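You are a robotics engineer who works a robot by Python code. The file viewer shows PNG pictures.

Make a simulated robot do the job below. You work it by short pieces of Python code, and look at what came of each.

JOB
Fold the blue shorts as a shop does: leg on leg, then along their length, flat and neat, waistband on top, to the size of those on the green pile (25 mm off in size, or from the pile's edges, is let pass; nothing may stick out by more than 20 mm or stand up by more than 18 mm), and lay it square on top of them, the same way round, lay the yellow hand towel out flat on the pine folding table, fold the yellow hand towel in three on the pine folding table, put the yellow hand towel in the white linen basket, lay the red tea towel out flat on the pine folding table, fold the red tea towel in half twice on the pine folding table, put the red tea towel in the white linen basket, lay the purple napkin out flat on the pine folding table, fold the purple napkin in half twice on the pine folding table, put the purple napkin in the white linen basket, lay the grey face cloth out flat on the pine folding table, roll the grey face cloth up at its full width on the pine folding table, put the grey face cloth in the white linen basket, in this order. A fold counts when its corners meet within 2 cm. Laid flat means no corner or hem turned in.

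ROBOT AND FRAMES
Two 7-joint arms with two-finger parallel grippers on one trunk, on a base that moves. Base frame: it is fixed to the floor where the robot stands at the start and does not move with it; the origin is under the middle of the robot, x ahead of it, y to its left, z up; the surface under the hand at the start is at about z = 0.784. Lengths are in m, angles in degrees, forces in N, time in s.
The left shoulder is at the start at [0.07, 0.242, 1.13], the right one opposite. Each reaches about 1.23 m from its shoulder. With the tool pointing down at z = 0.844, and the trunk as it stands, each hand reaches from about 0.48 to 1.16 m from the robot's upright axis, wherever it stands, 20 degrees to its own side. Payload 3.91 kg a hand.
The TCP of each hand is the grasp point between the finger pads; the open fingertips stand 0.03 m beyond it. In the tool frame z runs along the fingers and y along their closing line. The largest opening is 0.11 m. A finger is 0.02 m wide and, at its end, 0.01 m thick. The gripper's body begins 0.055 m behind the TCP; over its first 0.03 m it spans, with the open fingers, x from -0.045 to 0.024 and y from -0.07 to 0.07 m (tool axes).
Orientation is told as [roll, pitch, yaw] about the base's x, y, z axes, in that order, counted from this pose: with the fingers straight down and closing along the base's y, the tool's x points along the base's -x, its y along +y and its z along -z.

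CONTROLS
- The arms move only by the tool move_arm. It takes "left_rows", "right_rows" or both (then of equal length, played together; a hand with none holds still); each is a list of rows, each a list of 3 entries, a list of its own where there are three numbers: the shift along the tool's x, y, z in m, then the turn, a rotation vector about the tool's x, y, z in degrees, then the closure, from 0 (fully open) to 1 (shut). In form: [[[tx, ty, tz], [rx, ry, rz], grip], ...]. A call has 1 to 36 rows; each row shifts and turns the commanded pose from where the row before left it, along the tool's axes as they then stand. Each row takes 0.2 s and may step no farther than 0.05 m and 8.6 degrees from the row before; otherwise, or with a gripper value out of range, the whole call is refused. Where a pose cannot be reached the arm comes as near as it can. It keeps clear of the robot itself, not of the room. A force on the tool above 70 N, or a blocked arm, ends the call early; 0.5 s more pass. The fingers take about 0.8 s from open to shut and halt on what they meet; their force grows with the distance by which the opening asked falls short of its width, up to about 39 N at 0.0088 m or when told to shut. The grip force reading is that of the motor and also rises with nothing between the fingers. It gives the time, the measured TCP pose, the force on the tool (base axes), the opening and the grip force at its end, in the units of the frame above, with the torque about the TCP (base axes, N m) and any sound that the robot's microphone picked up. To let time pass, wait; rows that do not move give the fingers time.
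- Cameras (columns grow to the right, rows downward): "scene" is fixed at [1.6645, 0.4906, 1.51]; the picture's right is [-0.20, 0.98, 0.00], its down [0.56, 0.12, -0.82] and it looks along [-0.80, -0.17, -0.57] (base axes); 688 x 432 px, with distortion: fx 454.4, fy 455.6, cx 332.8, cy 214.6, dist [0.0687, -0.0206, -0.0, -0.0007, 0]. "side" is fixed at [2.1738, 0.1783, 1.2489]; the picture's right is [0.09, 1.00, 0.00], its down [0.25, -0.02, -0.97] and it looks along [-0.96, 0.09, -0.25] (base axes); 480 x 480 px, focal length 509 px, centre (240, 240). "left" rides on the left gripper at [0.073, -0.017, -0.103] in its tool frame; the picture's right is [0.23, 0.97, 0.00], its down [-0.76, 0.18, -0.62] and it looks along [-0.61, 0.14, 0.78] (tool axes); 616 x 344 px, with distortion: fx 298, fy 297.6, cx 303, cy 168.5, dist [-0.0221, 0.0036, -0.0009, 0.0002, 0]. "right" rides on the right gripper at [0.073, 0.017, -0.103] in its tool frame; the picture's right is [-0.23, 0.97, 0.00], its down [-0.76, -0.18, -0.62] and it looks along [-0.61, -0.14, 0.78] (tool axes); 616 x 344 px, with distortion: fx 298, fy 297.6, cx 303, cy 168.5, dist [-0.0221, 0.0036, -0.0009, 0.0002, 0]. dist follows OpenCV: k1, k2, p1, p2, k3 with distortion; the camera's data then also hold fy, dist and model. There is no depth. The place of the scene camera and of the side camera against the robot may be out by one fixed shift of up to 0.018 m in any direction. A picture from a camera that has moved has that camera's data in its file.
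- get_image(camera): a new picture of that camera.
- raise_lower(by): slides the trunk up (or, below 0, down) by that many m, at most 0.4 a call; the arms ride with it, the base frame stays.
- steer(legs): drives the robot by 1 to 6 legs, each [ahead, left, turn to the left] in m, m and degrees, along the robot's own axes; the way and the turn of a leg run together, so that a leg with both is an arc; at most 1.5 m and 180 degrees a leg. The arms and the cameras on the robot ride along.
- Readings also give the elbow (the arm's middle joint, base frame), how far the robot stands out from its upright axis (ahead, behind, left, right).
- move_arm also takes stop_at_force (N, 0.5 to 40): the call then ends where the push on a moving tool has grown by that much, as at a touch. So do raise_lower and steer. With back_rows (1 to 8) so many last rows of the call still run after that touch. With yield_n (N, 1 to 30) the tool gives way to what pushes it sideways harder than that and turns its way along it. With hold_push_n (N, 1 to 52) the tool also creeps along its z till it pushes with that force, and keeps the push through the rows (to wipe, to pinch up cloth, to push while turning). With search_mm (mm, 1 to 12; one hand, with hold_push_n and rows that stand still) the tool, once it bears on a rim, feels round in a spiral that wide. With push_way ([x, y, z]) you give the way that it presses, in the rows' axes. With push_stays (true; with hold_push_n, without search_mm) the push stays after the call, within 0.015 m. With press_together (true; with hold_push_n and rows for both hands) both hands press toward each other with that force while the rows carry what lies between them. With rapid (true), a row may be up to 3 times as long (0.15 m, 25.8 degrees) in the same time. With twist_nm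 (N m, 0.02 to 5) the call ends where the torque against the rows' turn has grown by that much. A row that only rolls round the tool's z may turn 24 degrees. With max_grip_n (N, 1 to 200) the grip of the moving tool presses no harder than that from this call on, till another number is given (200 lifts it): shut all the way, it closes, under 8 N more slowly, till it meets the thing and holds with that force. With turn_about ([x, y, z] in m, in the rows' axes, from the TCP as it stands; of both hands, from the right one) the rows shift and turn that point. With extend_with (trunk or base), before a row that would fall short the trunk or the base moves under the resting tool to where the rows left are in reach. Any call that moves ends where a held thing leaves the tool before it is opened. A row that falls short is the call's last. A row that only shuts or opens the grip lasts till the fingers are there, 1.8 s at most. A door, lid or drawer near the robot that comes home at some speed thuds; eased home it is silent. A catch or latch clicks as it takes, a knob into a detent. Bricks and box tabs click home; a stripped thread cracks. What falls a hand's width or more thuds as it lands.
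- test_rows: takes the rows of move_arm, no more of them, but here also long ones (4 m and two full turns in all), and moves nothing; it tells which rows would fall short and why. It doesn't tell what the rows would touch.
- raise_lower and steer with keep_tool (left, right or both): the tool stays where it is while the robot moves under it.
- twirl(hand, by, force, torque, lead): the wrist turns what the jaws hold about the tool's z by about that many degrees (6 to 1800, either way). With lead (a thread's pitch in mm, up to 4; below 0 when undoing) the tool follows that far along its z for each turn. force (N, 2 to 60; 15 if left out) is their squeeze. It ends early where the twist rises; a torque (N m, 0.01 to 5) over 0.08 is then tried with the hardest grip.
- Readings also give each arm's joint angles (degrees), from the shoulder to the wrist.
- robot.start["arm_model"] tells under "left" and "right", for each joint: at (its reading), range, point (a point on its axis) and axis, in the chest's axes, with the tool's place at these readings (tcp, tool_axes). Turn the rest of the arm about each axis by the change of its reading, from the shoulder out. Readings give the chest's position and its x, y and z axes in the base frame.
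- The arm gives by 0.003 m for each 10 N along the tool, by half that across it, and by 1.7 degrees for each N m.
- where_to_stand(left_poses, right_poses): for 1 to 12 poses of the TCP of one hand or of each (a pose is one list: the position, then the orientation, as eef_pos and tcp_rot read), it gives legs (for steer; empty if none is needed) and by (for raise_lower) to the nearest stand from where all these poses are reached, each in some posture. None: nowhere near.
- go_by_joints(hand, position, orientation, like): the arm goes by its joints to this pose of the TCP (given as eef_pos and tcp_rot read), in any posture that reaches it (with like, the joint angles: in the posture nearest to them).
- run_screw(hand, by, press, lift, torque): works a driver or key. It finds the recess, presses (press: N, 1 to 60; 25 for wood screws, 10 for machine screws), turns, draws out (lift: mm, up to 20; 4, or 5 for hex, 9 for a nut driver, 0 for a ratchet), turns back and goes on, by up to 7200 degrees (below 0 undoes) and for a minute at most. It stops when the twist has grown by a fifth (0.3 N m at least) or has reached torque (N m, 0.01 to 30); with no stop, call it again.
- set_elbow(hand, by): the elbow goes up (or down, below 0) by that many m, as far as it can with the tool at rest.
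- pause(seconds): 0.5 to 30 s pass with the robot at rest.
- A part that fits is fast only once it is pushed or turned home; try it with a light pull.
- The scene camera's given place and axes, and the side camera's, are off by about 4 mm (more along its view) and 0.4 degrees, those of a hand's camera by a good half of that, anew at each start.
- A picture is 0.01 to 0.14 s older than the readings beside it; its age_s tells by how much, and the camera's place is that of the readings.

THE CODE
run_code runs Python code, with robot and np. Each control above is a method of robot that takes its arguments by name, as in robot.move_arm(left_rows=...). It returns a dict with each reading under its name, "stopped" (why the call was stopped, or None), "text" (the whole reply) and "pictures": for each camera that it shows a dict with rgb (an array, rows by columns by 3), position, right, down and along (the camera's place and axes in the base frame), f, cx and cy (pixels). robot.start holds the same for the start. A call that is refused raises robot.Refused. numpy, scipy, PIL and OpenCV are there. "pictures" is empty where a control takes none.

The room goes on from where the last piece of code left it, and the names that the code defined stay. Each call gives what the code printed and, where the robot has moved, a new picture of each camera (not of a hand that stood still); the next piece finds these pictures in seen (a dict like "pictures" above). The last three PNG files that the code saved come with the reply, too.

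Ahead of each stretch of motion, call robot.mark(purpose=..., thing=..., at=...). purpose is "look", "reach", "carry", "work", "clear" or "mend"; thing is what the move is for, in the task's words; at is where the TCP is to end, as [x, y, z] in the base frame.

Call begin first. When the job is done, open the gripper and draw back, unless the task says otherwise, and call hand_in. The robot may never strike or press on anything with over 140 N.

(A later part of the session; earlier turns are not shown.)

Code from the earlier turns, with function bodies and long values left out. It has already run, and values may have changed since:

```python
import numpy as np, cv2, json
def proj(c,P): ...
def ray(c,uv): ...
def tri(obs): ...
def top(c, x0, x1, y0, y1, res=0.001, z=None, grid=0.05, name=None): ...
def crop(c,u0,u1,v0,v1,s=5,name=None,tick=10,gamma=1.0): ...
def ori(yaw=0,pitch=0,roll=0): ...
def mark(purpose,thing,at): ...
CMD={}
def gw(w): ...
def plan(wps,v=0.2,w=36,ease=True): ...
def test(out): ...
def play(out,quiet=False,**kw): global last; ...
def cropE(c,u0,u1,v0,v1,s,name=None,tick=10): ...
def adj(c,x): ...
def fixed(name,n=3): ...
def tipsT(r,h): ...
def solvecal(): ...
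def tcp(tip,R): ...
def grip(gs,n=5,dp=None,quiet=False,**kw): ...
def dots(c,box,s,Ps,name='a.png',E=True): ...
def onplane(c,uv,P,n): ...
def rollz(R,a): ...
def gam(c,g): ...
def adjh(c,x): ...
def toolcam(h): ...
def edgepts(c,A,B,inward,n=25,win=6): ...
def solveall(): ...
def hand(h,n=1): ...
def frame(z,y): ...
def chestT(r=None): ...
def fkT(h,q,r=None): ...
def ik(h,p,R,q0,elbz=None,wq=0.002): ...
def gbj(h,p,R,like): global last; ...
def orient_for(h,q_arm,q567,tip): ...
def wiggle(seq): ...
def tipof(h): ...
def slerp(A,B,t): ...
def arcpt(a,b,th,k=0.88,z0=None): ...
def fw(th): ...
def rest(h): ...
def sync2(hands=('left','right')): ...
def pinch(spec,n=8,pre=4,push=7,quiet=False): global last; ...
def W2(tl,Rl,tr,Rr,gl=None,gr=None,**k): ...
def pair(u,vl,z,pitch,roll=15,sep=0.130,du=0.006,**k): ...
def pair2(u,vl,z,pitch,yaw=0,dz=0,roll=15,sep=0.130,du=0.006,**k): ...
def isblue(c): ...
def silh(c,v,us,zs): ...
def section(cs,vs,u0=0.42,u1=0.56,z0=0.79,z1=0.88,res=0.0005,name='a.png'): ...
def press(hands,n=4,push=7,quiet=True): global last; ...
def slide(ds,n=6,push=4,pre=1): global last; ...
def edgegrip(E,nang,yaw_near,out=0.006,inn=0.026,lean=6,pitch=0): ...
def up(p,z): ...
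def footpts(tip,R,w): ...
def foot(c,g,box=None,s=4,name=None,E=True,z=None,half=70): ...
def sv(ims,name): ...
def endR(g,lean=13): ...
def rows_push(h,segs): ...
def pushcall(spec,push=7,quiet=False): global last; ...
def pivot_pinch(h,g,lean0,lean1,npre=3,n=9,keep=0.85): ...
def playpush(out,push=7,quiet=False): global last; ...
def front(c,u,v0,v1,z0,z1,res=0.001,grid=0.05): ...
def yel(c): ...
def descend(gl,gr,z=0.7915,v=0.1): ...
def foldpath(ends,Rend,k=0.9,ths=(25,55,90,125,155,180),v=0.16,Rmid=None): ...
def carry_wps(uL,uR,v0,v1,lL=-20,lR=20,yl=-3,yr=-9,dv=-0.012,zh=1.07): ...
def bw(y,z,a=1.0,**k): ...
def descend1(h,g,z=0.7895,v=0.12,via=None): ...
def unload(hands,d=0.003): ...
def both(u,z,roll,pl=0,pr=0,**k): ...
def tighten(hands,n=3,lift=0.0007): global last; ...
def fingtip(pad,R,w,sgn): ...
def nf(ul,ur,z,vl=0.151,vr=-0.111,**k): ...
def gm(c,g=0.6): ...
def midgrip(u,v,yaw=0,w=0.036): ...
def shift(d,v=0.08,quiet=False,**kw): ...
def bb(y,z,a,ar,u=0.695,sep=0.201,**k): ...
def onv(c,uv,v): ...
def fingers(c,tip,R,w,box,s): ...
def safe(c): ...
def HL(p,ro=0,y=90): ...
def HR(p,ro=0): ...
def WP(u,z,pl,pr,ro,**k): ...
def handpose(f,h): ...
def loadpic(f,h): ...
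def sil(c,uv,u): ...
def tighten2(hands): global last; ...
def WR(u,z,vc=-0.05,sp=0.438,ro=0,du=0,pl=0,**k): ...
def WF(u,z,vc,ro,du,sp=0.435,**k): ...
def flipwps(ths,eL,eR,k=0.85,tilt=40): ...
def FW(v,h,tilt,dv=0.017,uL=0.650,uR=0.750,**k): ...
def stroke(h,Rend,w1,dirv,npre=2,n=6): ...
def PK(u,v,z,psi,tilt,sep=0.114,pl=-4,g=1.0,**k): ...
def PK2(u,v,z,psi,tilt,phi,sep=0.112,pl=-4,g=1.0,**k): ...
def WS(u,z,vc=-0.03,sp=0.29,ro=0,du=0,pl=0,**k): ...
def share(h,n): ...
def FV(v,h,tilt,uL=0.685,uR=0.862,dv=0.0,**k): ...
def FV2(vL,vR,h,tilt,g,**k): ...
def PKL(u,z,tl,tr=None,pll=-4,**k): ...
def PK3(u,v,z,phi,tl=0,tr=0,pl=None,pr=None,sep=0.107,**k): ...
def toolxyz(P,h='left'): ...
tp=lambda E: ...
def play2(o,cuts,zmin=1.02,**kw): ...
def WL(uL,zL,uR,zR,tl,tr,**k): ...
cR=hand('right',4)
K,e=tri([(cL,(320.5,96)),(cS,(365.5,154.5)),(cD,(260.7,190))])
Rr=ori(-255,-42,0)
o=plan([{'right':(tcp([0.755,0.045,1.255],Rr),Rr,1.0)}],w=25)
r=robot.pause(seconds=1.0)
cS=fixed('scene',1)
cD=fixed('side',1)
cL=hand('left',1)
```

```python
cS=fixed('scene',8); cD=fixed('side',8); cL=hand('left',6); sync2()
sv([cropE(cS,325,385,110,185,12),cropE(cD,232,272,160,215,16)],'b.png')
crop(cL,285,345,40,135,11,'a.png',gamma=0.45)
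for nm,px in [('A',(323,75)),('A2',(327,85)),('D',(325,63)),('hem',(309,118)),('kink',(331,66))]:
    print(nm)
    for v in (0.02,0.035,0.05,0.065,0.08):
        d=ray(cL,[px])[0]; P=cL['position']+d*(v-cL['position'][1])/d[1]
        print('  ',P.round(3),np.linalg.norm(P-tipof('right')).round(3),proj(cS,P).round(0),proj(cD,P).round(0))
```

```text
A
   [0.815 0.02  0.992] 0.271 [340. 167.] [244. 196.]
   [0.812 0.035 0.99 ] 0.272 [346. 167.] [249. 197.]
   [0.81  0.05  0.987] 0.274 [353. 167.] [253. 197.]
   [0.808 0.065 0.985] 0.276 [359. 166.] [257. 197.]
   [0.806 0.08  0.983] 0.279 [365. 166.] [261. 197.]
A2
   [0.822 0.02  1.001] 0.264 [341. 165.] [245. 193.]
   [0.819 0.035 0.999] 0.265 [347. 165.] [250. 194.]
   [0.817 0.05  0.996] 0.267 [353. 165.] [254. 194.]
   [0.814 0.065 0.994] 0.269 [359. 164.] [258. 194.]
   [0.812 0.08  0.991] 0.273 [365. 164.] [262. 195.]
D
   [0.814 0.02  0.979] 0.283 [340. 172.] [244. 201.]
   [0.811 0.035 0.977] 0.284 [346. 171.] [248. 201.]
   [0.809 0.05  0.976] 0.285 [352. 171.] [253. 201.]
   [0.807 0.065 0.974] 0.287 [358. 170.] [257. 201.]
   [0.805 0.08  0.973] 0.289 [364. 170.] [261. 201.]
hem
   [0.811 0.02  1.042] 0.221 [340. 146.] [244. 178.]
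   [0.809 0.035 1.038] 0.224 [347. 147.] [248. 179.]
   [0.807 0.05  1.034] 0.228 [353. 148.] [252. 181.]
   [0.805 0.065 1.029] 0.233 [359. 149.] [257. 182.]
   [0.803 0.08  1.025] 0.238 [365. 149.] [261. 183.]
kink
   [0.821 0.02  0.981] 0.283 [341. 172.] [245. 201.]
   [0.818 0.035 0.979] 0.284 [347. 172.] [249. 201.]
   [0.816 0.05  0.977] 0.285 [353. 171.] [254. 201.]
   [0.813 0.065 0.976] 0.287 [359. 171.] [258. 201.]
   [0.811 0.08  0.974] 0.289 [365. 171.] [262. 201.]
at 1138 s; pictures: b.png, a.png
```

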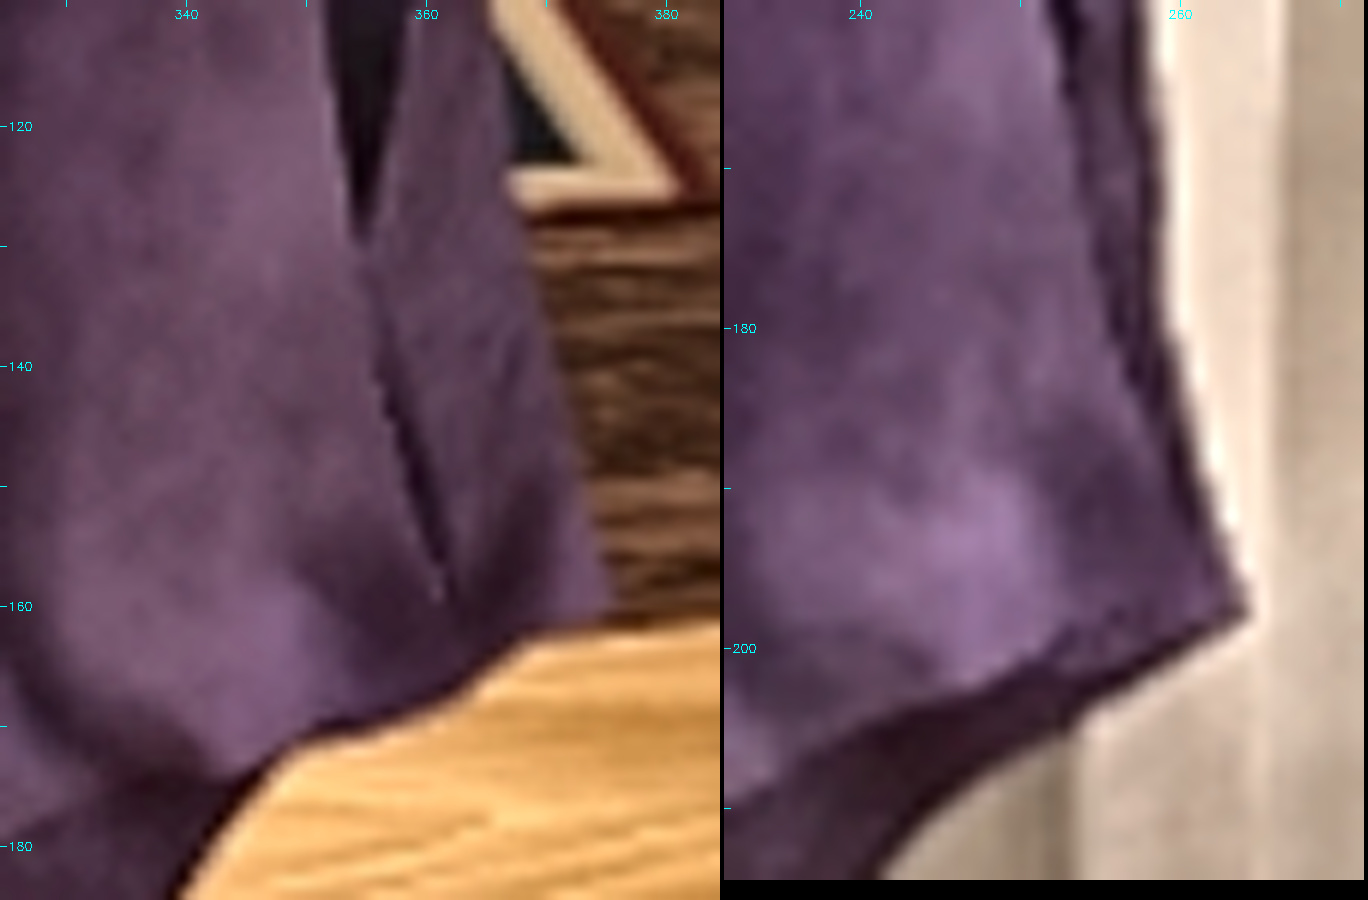

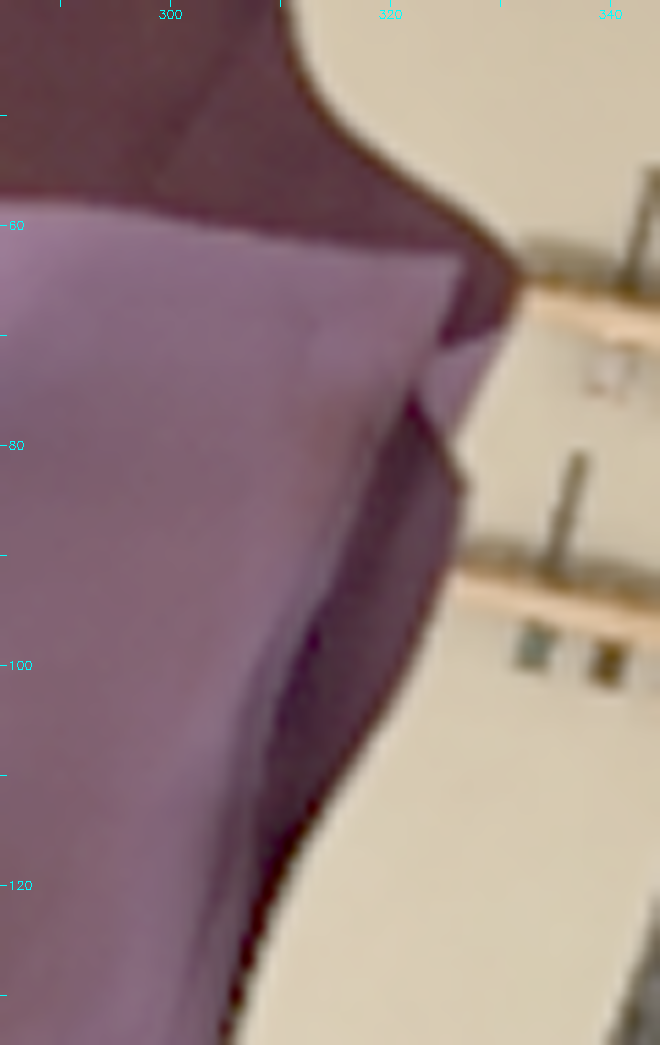

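```python
Rr=ori(-238,-72,0)
mark('work','purple napkin',tcp([0.75,0.05,1.26],Rr))
o=plan([{'right':(tcp([0.75,0.05,1.26],Rr),Rr,1.0)}],w=22)
print(test(o)); r=play2(o,[],1.0)
r=robot.pause(seconds=1.0); last=r
cS=fixed('scene',1); cD=fixed('side',1); cL=hand('left',1)
sv([crop(cS,290,430,20,230,5,gamma=0.55),crop(cD,200,320,80,250,6,gamma=0.55)],'a.png'); cropE(cL,150,470,0,200,4,'b.png')
```

```text
every row is in reach
t 1140.1 stopped: None
L [0.7806 0.2414 0.9962] ypr [-90.6 -77.9   0.6] F [-1.  -0.4 -0.3] w 0.0448 g 0.0 q [61, 58, -77, 84, 159, -62, -99] elb [0.34 0.61 1.16]
R [0.7634 0.0263 1.2699] ypr [121.2 -72.2   0.8] F [-0.4  0.9  0.2] w 0.002 g 12.2 q [95, 26, -96, 82, -13, 66, 95] elb [ 0.56 -0.53  1.34]
chest [-0.022 -0.075  1.308]
  > right joints allow a turn about the tool's z of: [110.0, -300.0]
  > stops so far: 2
at 1142 s; pictures: scene, right, side, a.png, b.png
```

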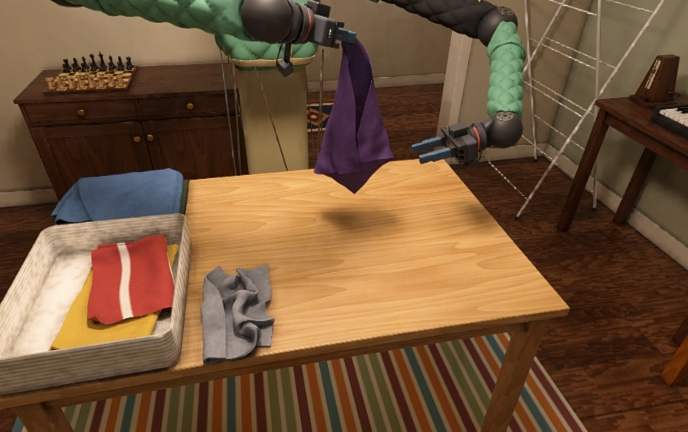

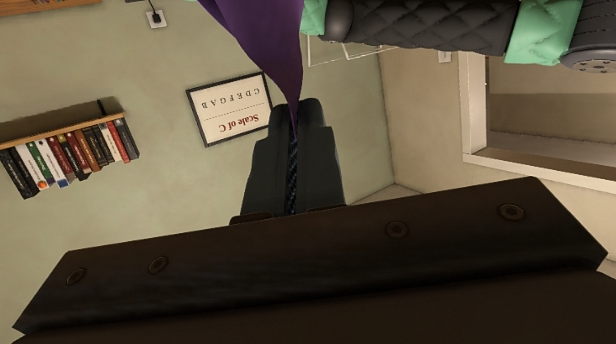

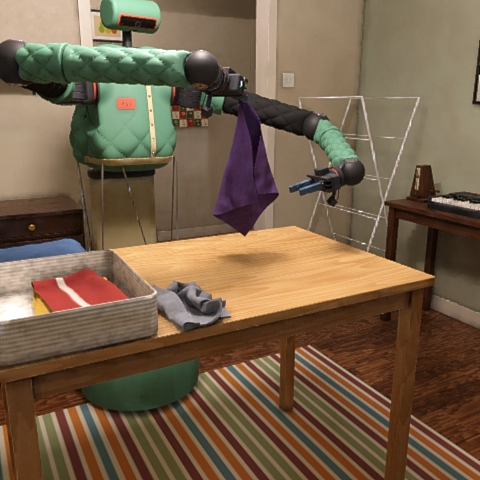

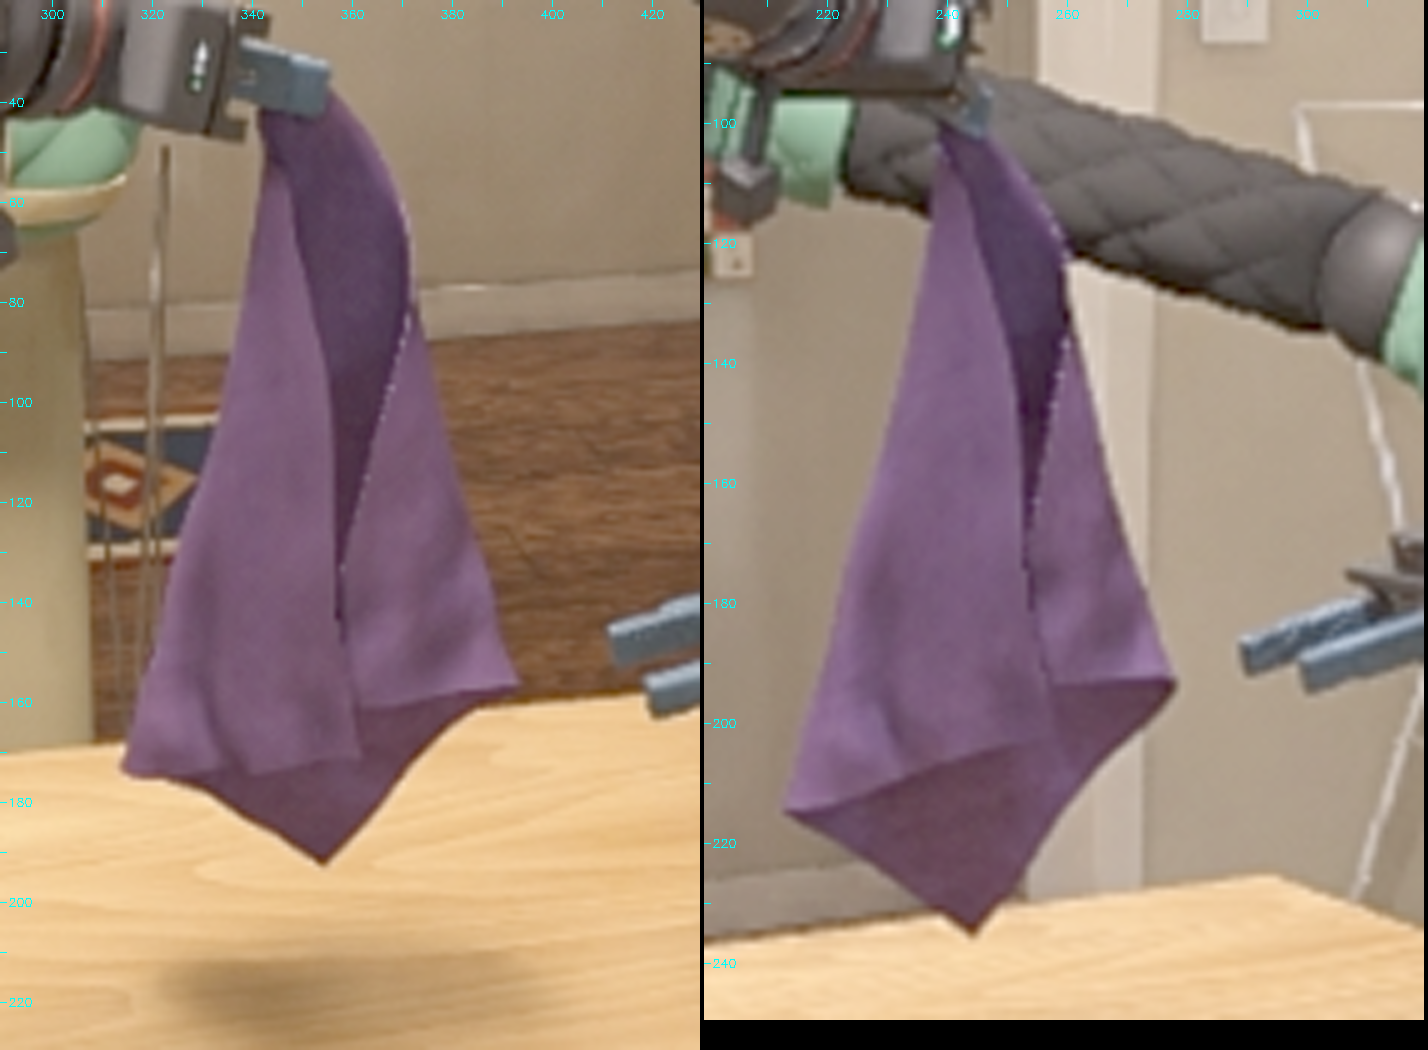

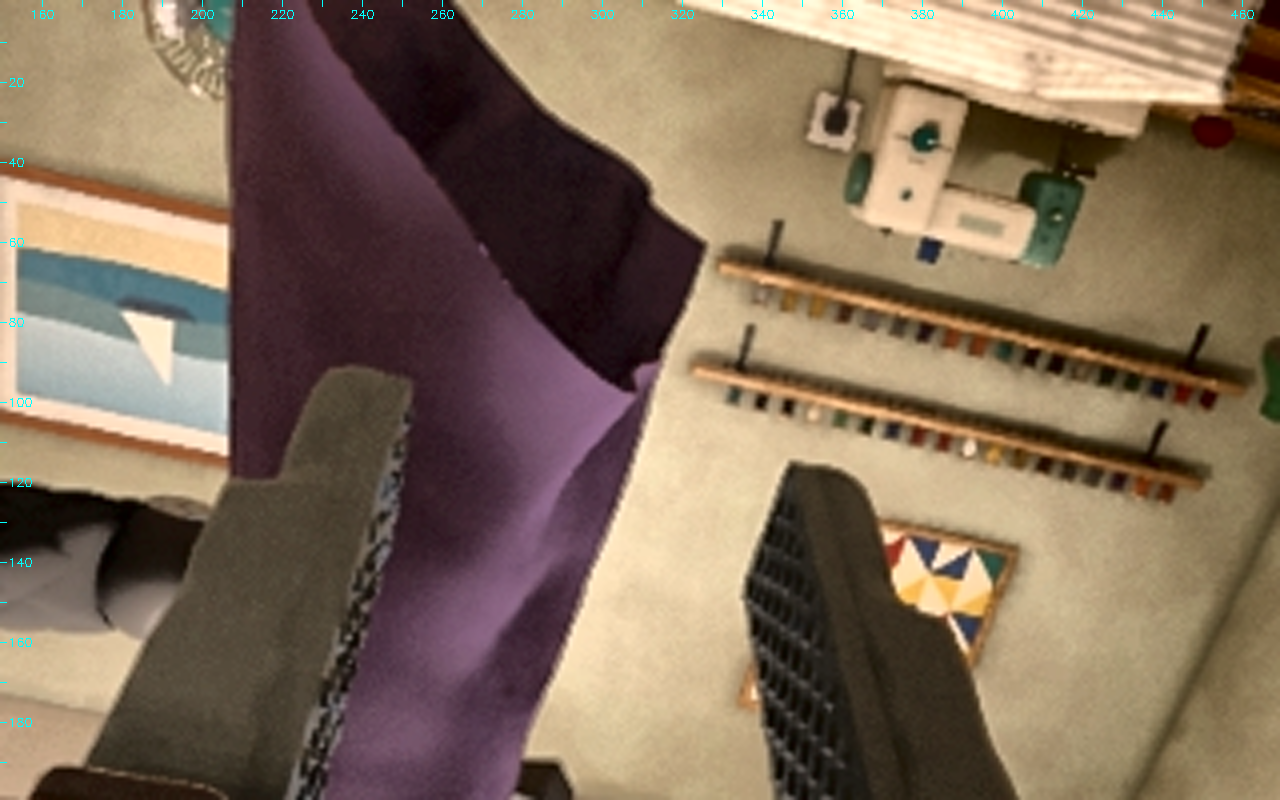

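```python
cS=fixed('scene',5); cD=fixed('side',5); cL=hand('left',4); sync2()
A,e=tri([(cL,(326,60)),(cS,(361.5,170.7)),(cD,(258.3,202))]); print('A',A.round(4),e,np.linalg.norm(A-tipof('right')))
for nm,a,b,c in [('Ahem',(318,82),(359.5,158),(256.5,191)),('Abot',(311,49),(343,174),(240,207)),('rim',(270,62),(393,157),(278,193.5)),('D',(308,97),(360,161),(257,194))]:
    P,e=tri([(cL,a),(cS,b),(cD,c)]); print(nm,P.round(4),e)
sv([cropE(cS,335,400,135,195,11),cropE(cL,250,340,30,120,8)],'a.png')
```

```text
A [0.8059 0.0721 0.9707] [[-0.5, -0.5], [-0.4, 0.4], [0.4, -0.3]] 0.29483830485467755
Ahem [0.8024 0.0671 0.999 ] [[-4.1, 6.3], [-0.4, 1.9], [0.2, 0.9]]
Abot [0.7946 0.0244 0.9624] [[0.8, -6.1], [-2.6, -0.4], [2.3, -1.8]]
rim [0.7599 0.164  0.9757] [[-1.7, 7.5], [0.2, -0.1], [-0.3, 1.6]]
D [0.8003 0.0701 0.9984] [[4.1, -9.1], [0.2, -1.4], [0.2, -2.1]]
at 1142 s; pictures: a.png
```

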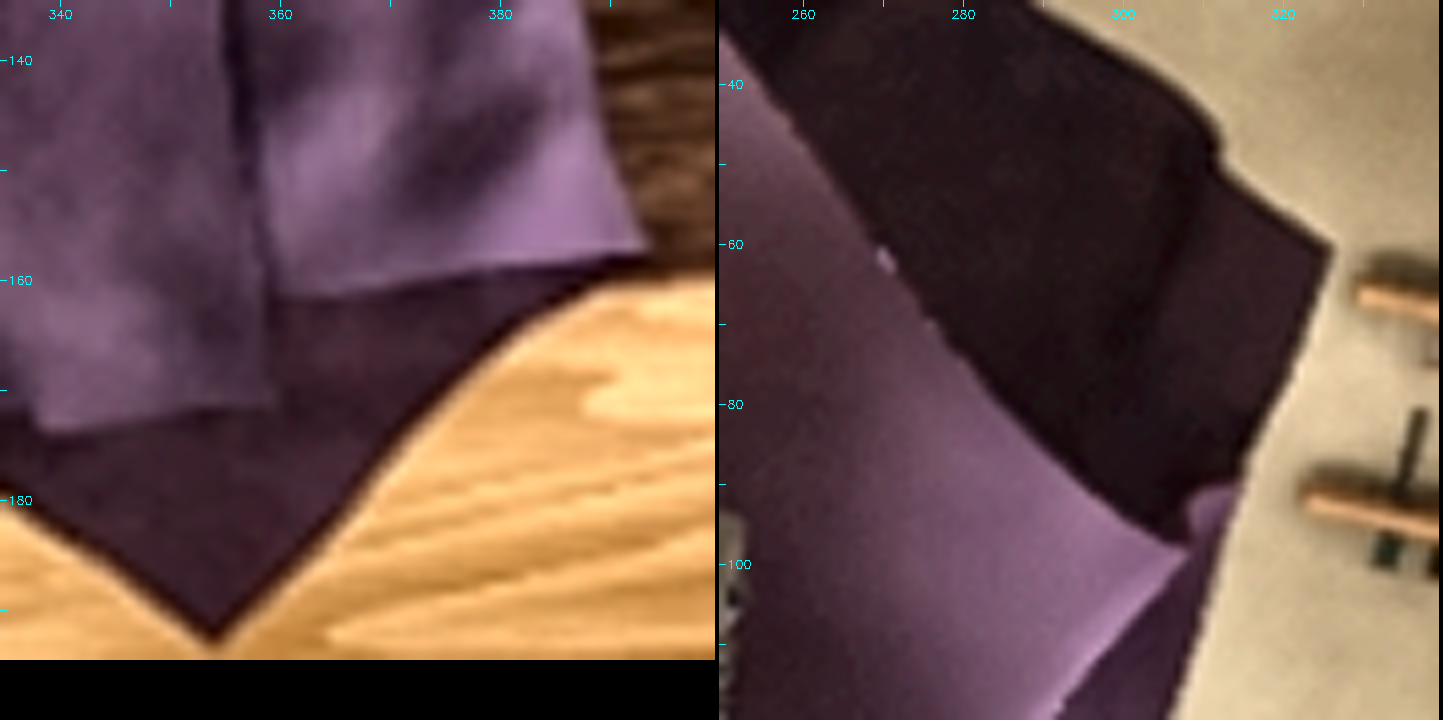

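```python
RL=ori(-110,-88,0); ax=RL[:,2]; print(ax)
tA=A+0.022*ax+np.array([0.002,0,0.008])
mark('reach','purple napkin corner',tcp(tA,RL))
o=plan([{'left':(tcp(tA-0.125*ax+[0,0,-0.002],ori(-105,-86,0)),ori(-105,-86,0),gw(0.034))},{'left':(tcp(tA-0.06*ax+[0,0,-0.004],RL),RL,gw(0.03))},{'left':(tcp(tA,RL),RL,None),'v':0.07}],v=0.12)
print(test(o)); r=play(o)
cS=fixed('scene',1); cD=fixed('side',1); cL=hand('left',1)
sv([crop(cS,325,425,125,205,8,gamma=0.55),crop(cD,230,300,165,225,10,gamma=0.55)],'a.png'); crop(cL,200,400,20,200,5,'b.png',gamma=0.5)
```

```text
[-0.34181179 -0.93912019 -0.0348995 ]
every row is in reach
t 1144.9 stopped: None
L [0.8131 0.0799 0.9786] ypr [-104.2  -88.    -5.6] F [0.2 0.1 0.3] w 0.0301 g 0.1 q [48, 34, -52, 70, 143, -85, -91] elb [0.42 0.44 1.01]
R [0.7661 0.0272 1.2704] ypr [121.1 -72.2   0.9] F [ 0.1 -0.2 -0.5] w 0.002 g 12.5 q [95, 26, -96, 82, -13, 66, 95] elb [ 0.56 -0.52  1.35]
chest [-0.02  -0.077  1.309]
  > left joints allow a turn about the tool's z of: [90.0, -270.0]
  > stops so far: 2
  ! off left [ 0.0025  0.0004 -0.0004] 0.3
at 1146 s; pictures: scene, left, side, a.png, b.png
```

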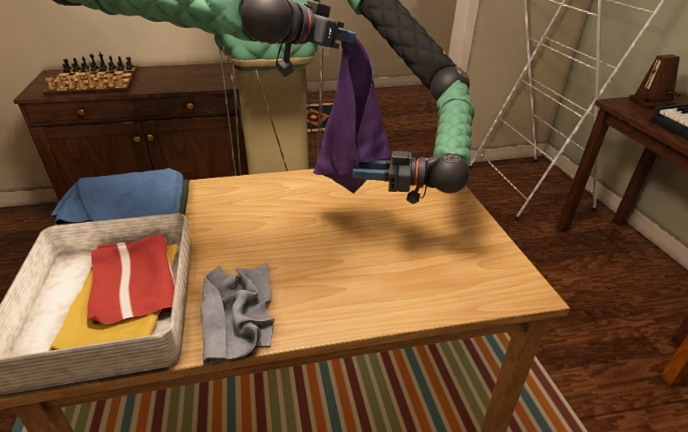

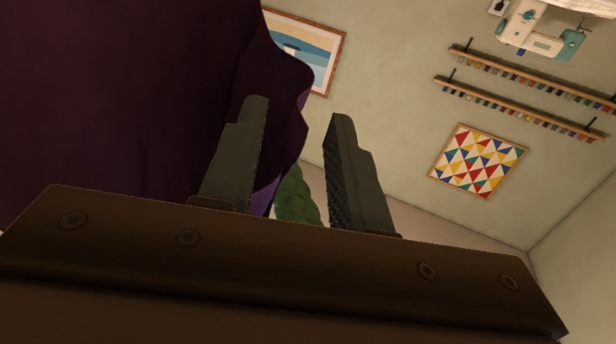

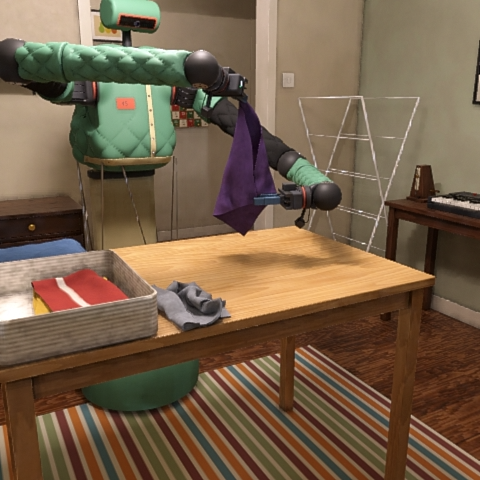

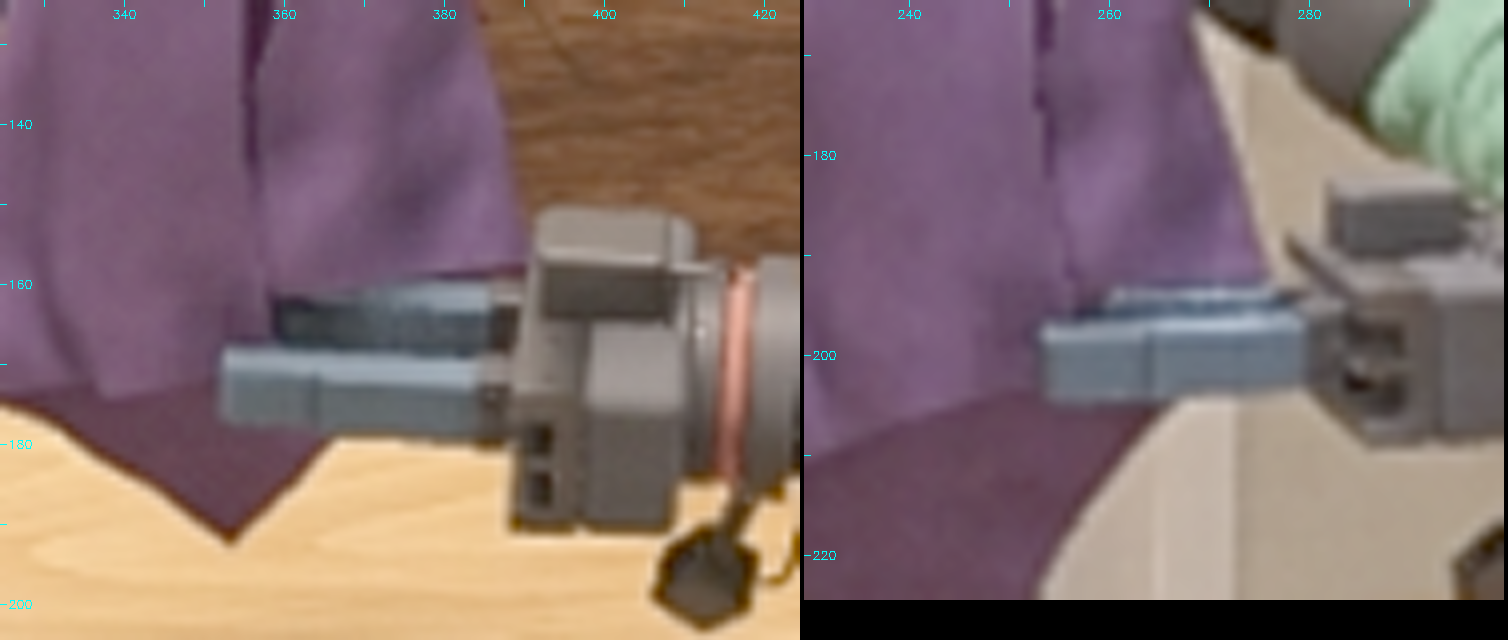

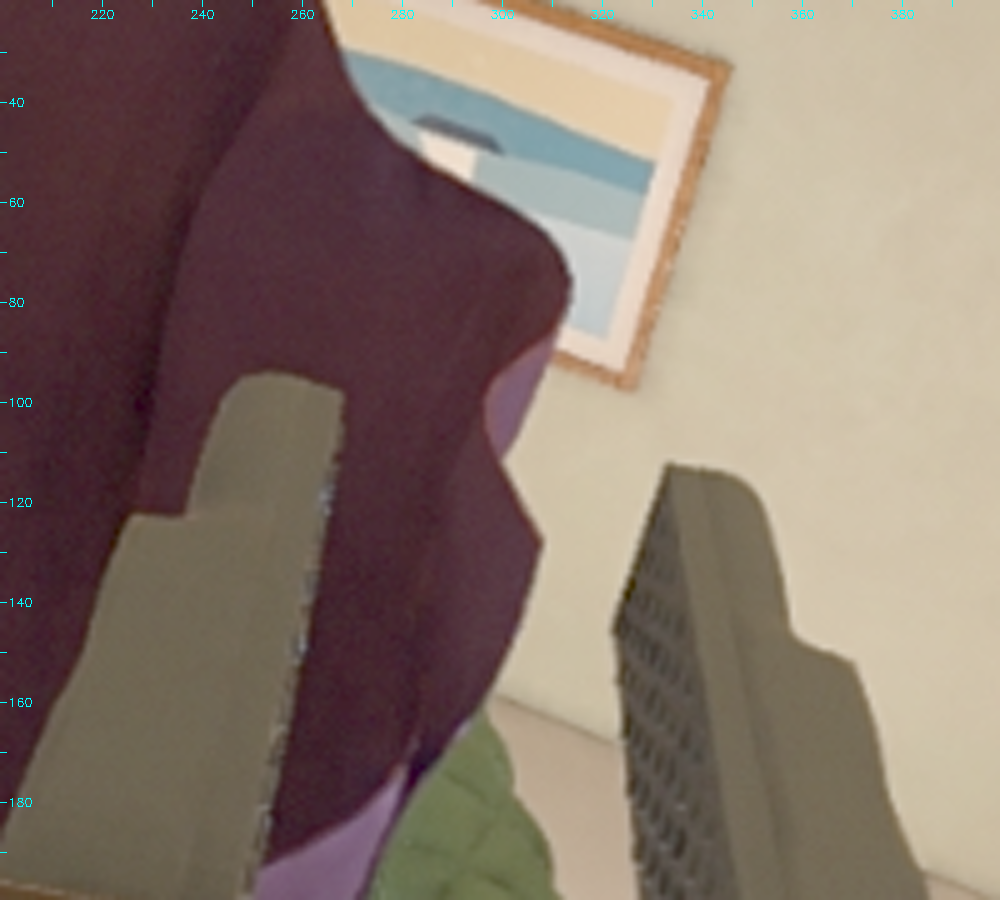

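```python
r=robot.move_arm(left_rows=[[[0,0,0],[0,0,0],1.0]],max_grip_n=10); last=r; CMD['left'][2]=1.0; print(r['left_grip_width'],r['left_grasp_force'])
assert r['left_grip_width']>0.0008
sync2()
mark('work','purple napkin',[0.90,0.18,1.17])
o=plan([W2([0.83,0.12,1.03],ori(-103,-65,0),[0.77,0.01,1.235],ori(-222,-35,0),1.0,1.0),
        W2([0.86,0.16,1.08],ori(-96,-35,0),[0.81,-0.04,1.20],ori(-170,-8,0),1.0,1.0),
        W2([0.89,0.18,1.14],ori(-90,-5,0),[0.89,-0.09,1.14],ori(-90,5,0),1.0,1.0)],v=0.15,w=42)
print(test(o)); r=play2(o,[],1.0)
cS=fixed('scene',1); cD=fixed('side',1); cR=hand('right',1); cL=hand('left',1)
sv([crop(cS,260,460,80,270,4,gamma=0.6),crop(cD,190,340,120,280,5,gamma=0.6)],'a.png')
```

```text
0.0021 12.1
every row is in reach
t 1153.7 stopped: None
L [0.8915 0.1802 1.1692] ypr [-89.8  -5.   -0.2] F [-0.2 -0.2  0.9] w 0.0021 g 11.8 q [86, 39, -77, 80, 89, -96, -50] elb [0.49 0.48 1.28]
R [ 0.8894 -0.0922  1.1707] ypr [-90.1   5.1   0. ] F [-0.6 -0.1  0.2] w 0.002 g 11.6 q [101, 22, -102, 76, -75, 80, -38] elb [ 0.56 -0.48  1.4 ]
chest [-0.019 -0.076  1.306]
  > left joints allow a turn about the tool's z of: [120.0, -220.0]
  > right joints allow a turn about the tool's z of: [220.0, -130.0]
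  > stops so far: 2
  ! off left [ 0.0015 -0.0024 -0.0007] 0.3
at 1156 s; pictures: scene, right, left, side, a.png
```

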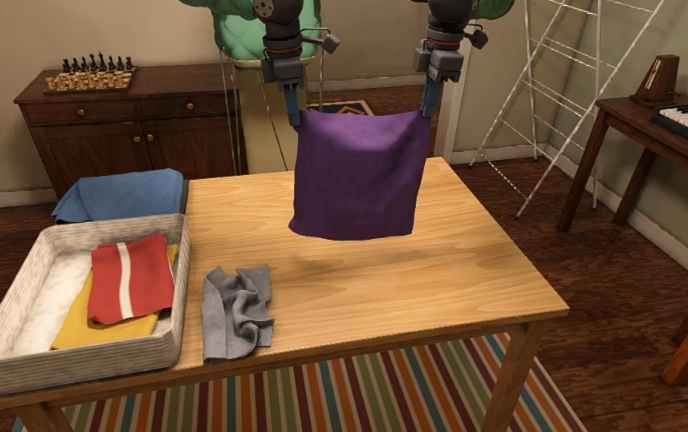

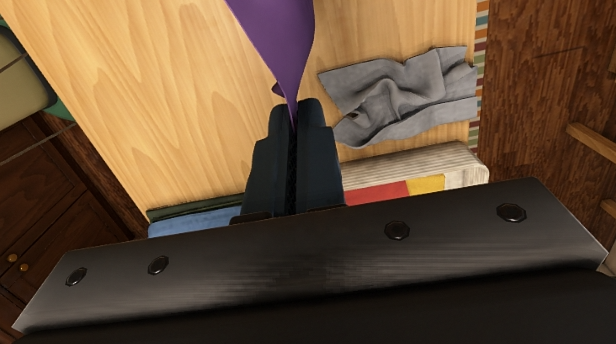

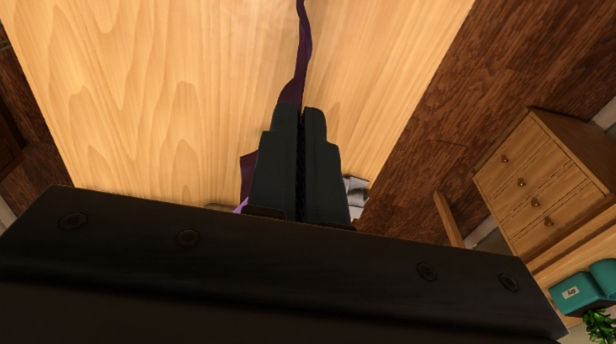

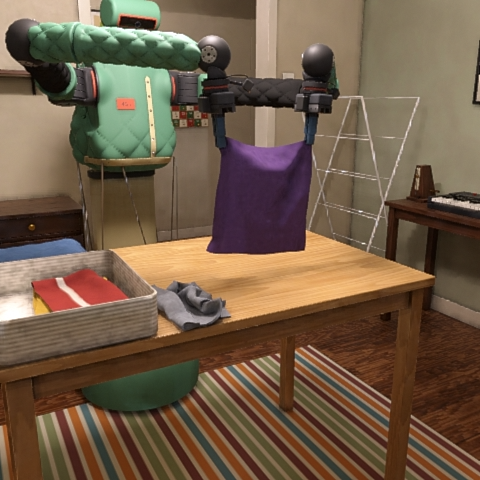

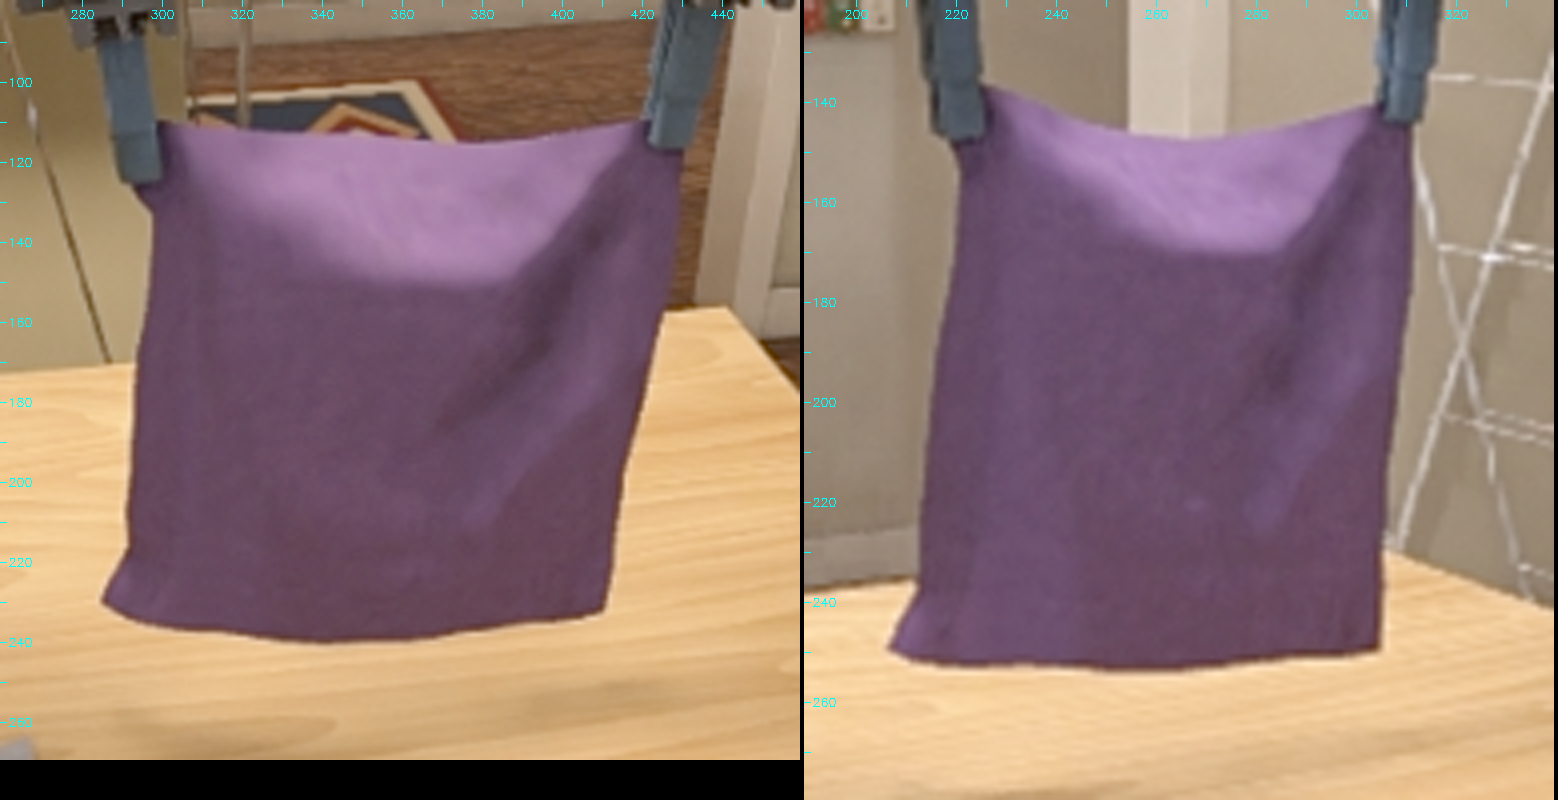

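```python
cS=fixed('scene',3); cD=fixed('side',3)
for a,b in [((284.5,229.5),(206,249)),((410.5,232),(305,249.5)),((345,239.5),(255,253.5))]:
    P,e=tri([(cS,a),(cD,b)]); print(a,P.round(3),e)
def WN(u,z,t,du=0.004,sp=0.283,vc=0.045,**k): return W2([u-du,vc+sp/2,z],ori(-90,-3,t),[u,vc-sp/2,z],ori(-90,8,t),1.0,1.0,**k)
mark('work','purple napkin',[0.61,-0.097,0.82])
o=plan([WN(0.945,1.11,0,0,v=0.08),WN(0.94,1.08,2,0,v=0.06),WN(0.90,1.055,8,0),WN(0.81,0.99,18),WN(0.725,0.915,26),WN(0.67,0.855,32),WN(0.64,0.82,38,v=0.08),WN(0.618,0.797,44,v=0.06)],v=0.13)
print(test(o)); r=play2(o,[0.75],1.03)
cS=fixed('scene',2); cD=fixed('side',2); cR=hand('right',1); cL=hand('left',1)
crop(cS,250,450,130,280,7,'a.png',gamma=0.6); sv([cropE(cL,200,520,0,170,3),cropE(cR,200,420,0,170,3)],'b.png')
```

```text
(284.5, 229.5) [ 0.865 -0.121  0.867] [[-0.1, -0.1], [0.1, 0.1]]
(410.5, 232) [0.885 0.183 0.833] [[0.5, 0.5], [-0.5, -0.3]]
(345, 239.5) [0.894 0.015 0.843] [[-0.8, -0.7], [0.8, 0.5]]
every row is in reach
  ! off left [-0.0002 -0.0033  0.0002] 0.4
  ! off right [0.0004 0.0028 0.0012] 0.2
elbow [ 0.53 -0.57  1.26]
t 1163.6 stopped: None
L [0.5926 0.1867 0.82  ] ypr [-90.1  -2.9  43.6] F [0.4 0.2 0.3] w 0.0021 g 12.3 q [50, 62, -91, 125, 7, -62, -1] elb [0.27 0.62 1.12]
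R [ 0.5966 -0.0942  0.8173] ypr [-90.1   7.9  44.2] F [-0.4  0.1 -0.3] w 0.002 g 11.5 q [95, 14, -144, 120, -164, 68, 57] elb [ 0.59 -0.42  1.33]
chest [-0.023 -0.074  1.306]
  > left joints allow a turn about the tool's z of: [200.0, -270.0]
  > right joints allow a turn about the tool's z of: [120.0, -230.0]
  > stops so far: 2
  ! off right [-0.0006  0.0053 -0.0011] 0.3
at 1164 s; pictures: scene, right, left, side, a.png, b.png
```

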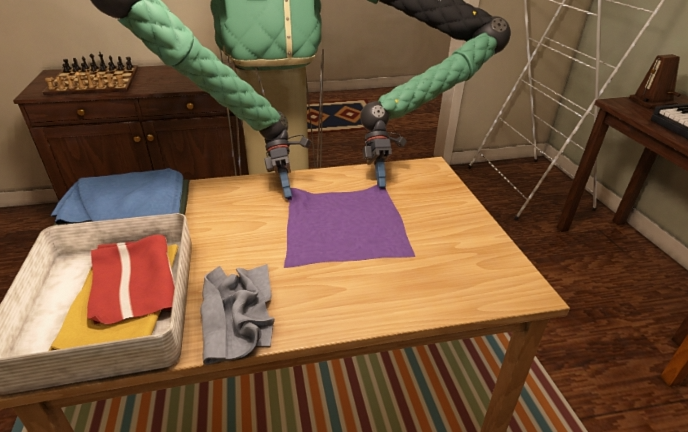

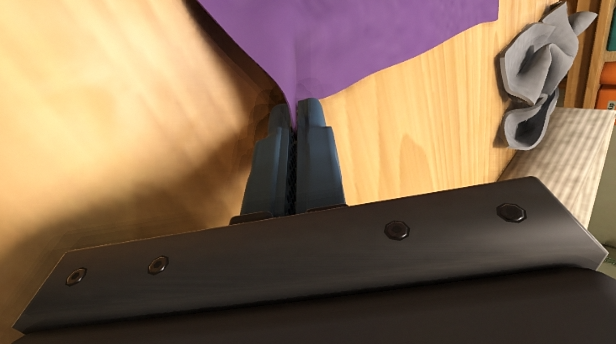

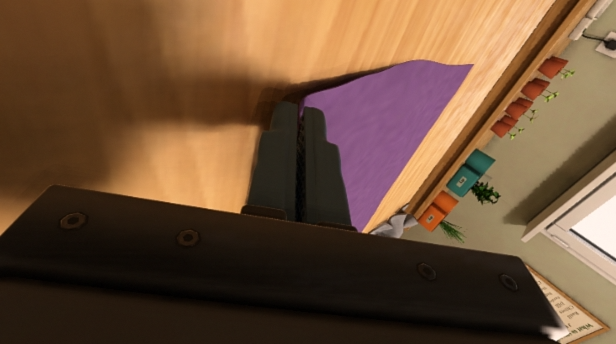

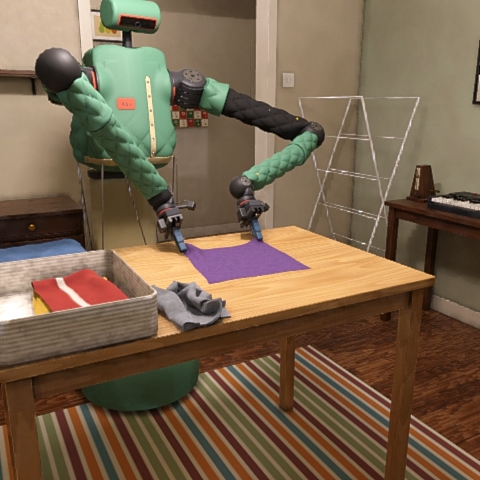

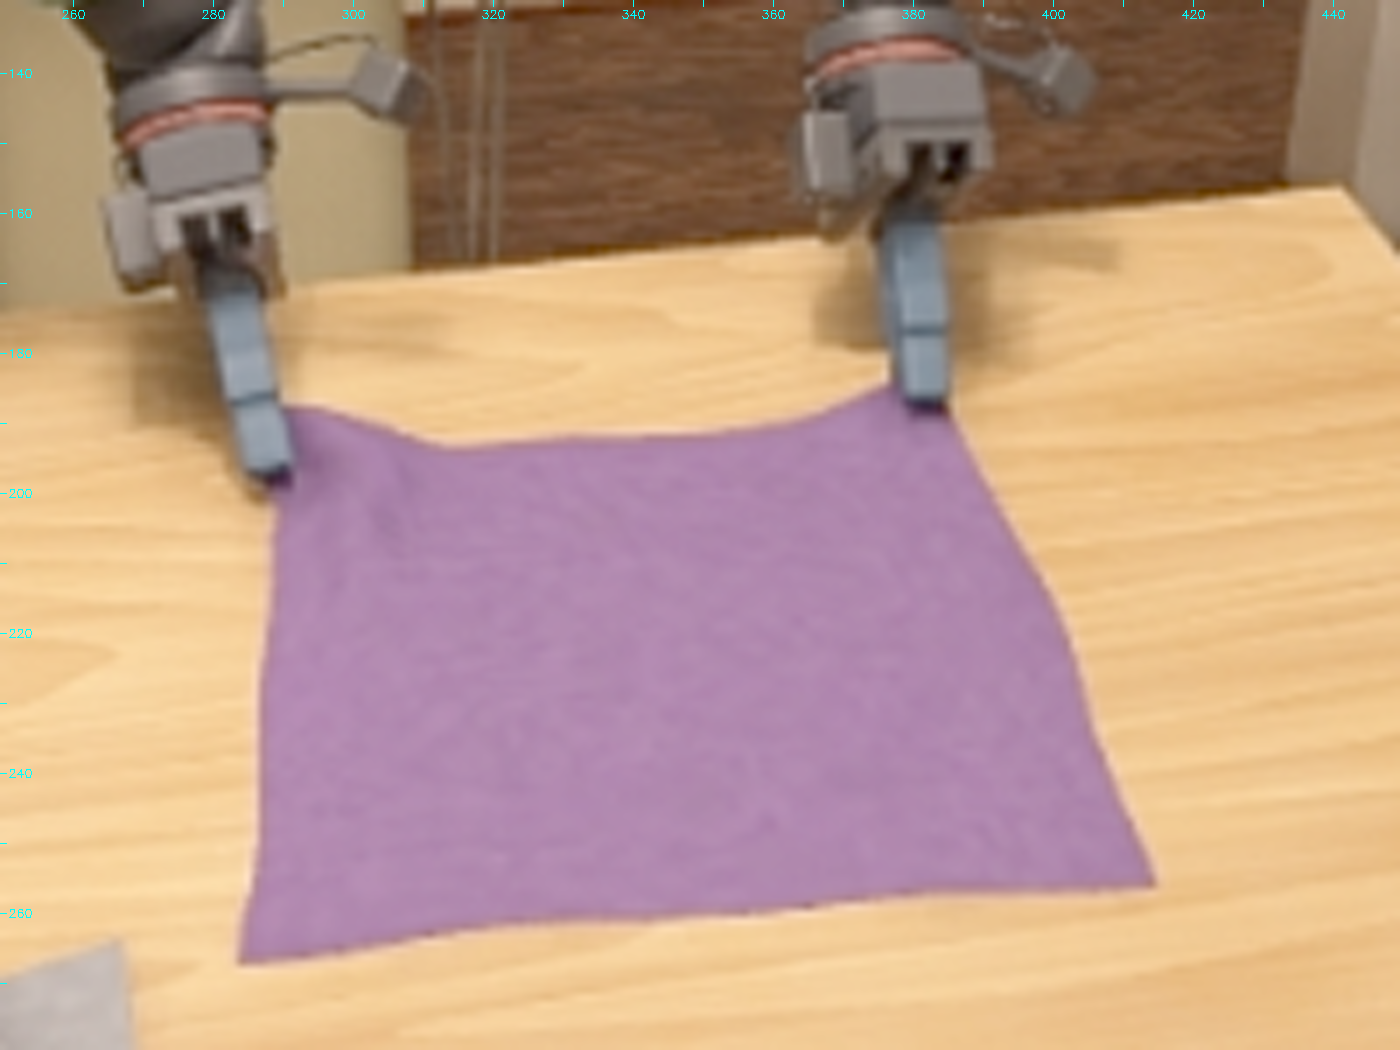

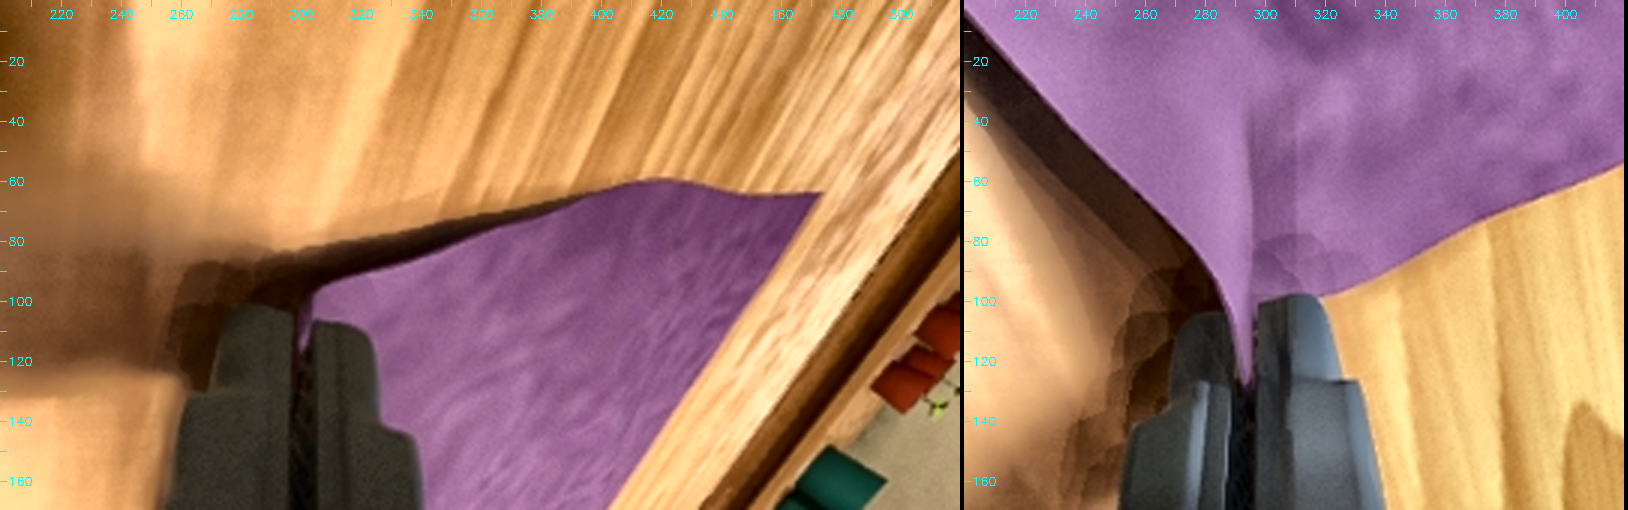

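```python
sync2()
def relwps(h,w=0.018,back=0.035):
    p,R,_=CMD[h]; t=tipof(h); n=R[:,1]*np.sign(R[2,1]); hd=np.array([R[0,2],R[1,2],0]); hd/=np.linalg.norm(hd)
    t1=t+n*(w/2+0.001); return t1,t1-hd*back+[0,0,0.003],R
l1,l2,Rl=relwps('left'); r1,r2,Rr=relwps('right')
mark('clear','purple napkin',[0.75,0.17,0.89])
o=plan([W2(l1,Rl,r1,Rr,gw(0.018),gw(0.018),n=3),W2(l2,Rl,r2,Rr,v=0.06),
        W2(l2+[0.0,0,0.05],ori(-90,0,30),r2+[0,0,0.05],ori(-90,0,30)),
        W2([0.75,0.172,0.865],ori(-90,0,0),[0.75,-0.085,0.865],ori(-90,0,0),gw(0.034),gw(0.034))],v=0.14)
print(test(o)); r=play2(o,[],1.03)
r=robot.pause(seconds=1.0); last=r
cS=fixed('scene',5); cD=fixed('side',3); cR=hand('right',2); cL=hand('left',2)
sv([top(cS,0.55,0.97,-0.17,0.27,res=0.0006,z=0.786),crop(cD,170,320,220,300,5,gamma=0.6)],'a.png')
sv([top(cL,0.55,0.97,-0.17,0.27,res=0.0006,z=0.786),top(cR,0.55,0.97,-0.17,0.27,res=0.0006,z=0.786)],'b.png')
```

```text
every row is in reach
t 1167.8 stopped: None
L [0.7514 0.1697 0.8948] ypr [-90.    0.2   0.2] F [-0.2 -0.5 -0.1] w 0.0338 g 0.0 q [69, 47, -86, 98, 74, -81, -38] elb [0.43 0.53 1.17]
R [ 0.7521 -0.0883  0.8955] ypr [-90.    0.3   0.1] F [ 0.4  0.5 -0.8] w 0.0337 g 0.1 q [94, 22, -121, 93, -87, 60, -20] elb [ 0.57 -0.49  1.32]
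chest [-0.021 -0.075  1.312]
  > left joints allow a turn about the tool's z of: [130.0, -210.0]
  > right joints allow a turn about the tool's z of: [200.0, -150.0]
  > stops so far: 2
  ! off left [ 0.0014 -0.0023 -0.0002] 0.3
  ! off right [ 0.0021 -0.0033  0.0005] 0.3
at 1169 s; pictures: scene, right, left, side, a.png, b.png
```

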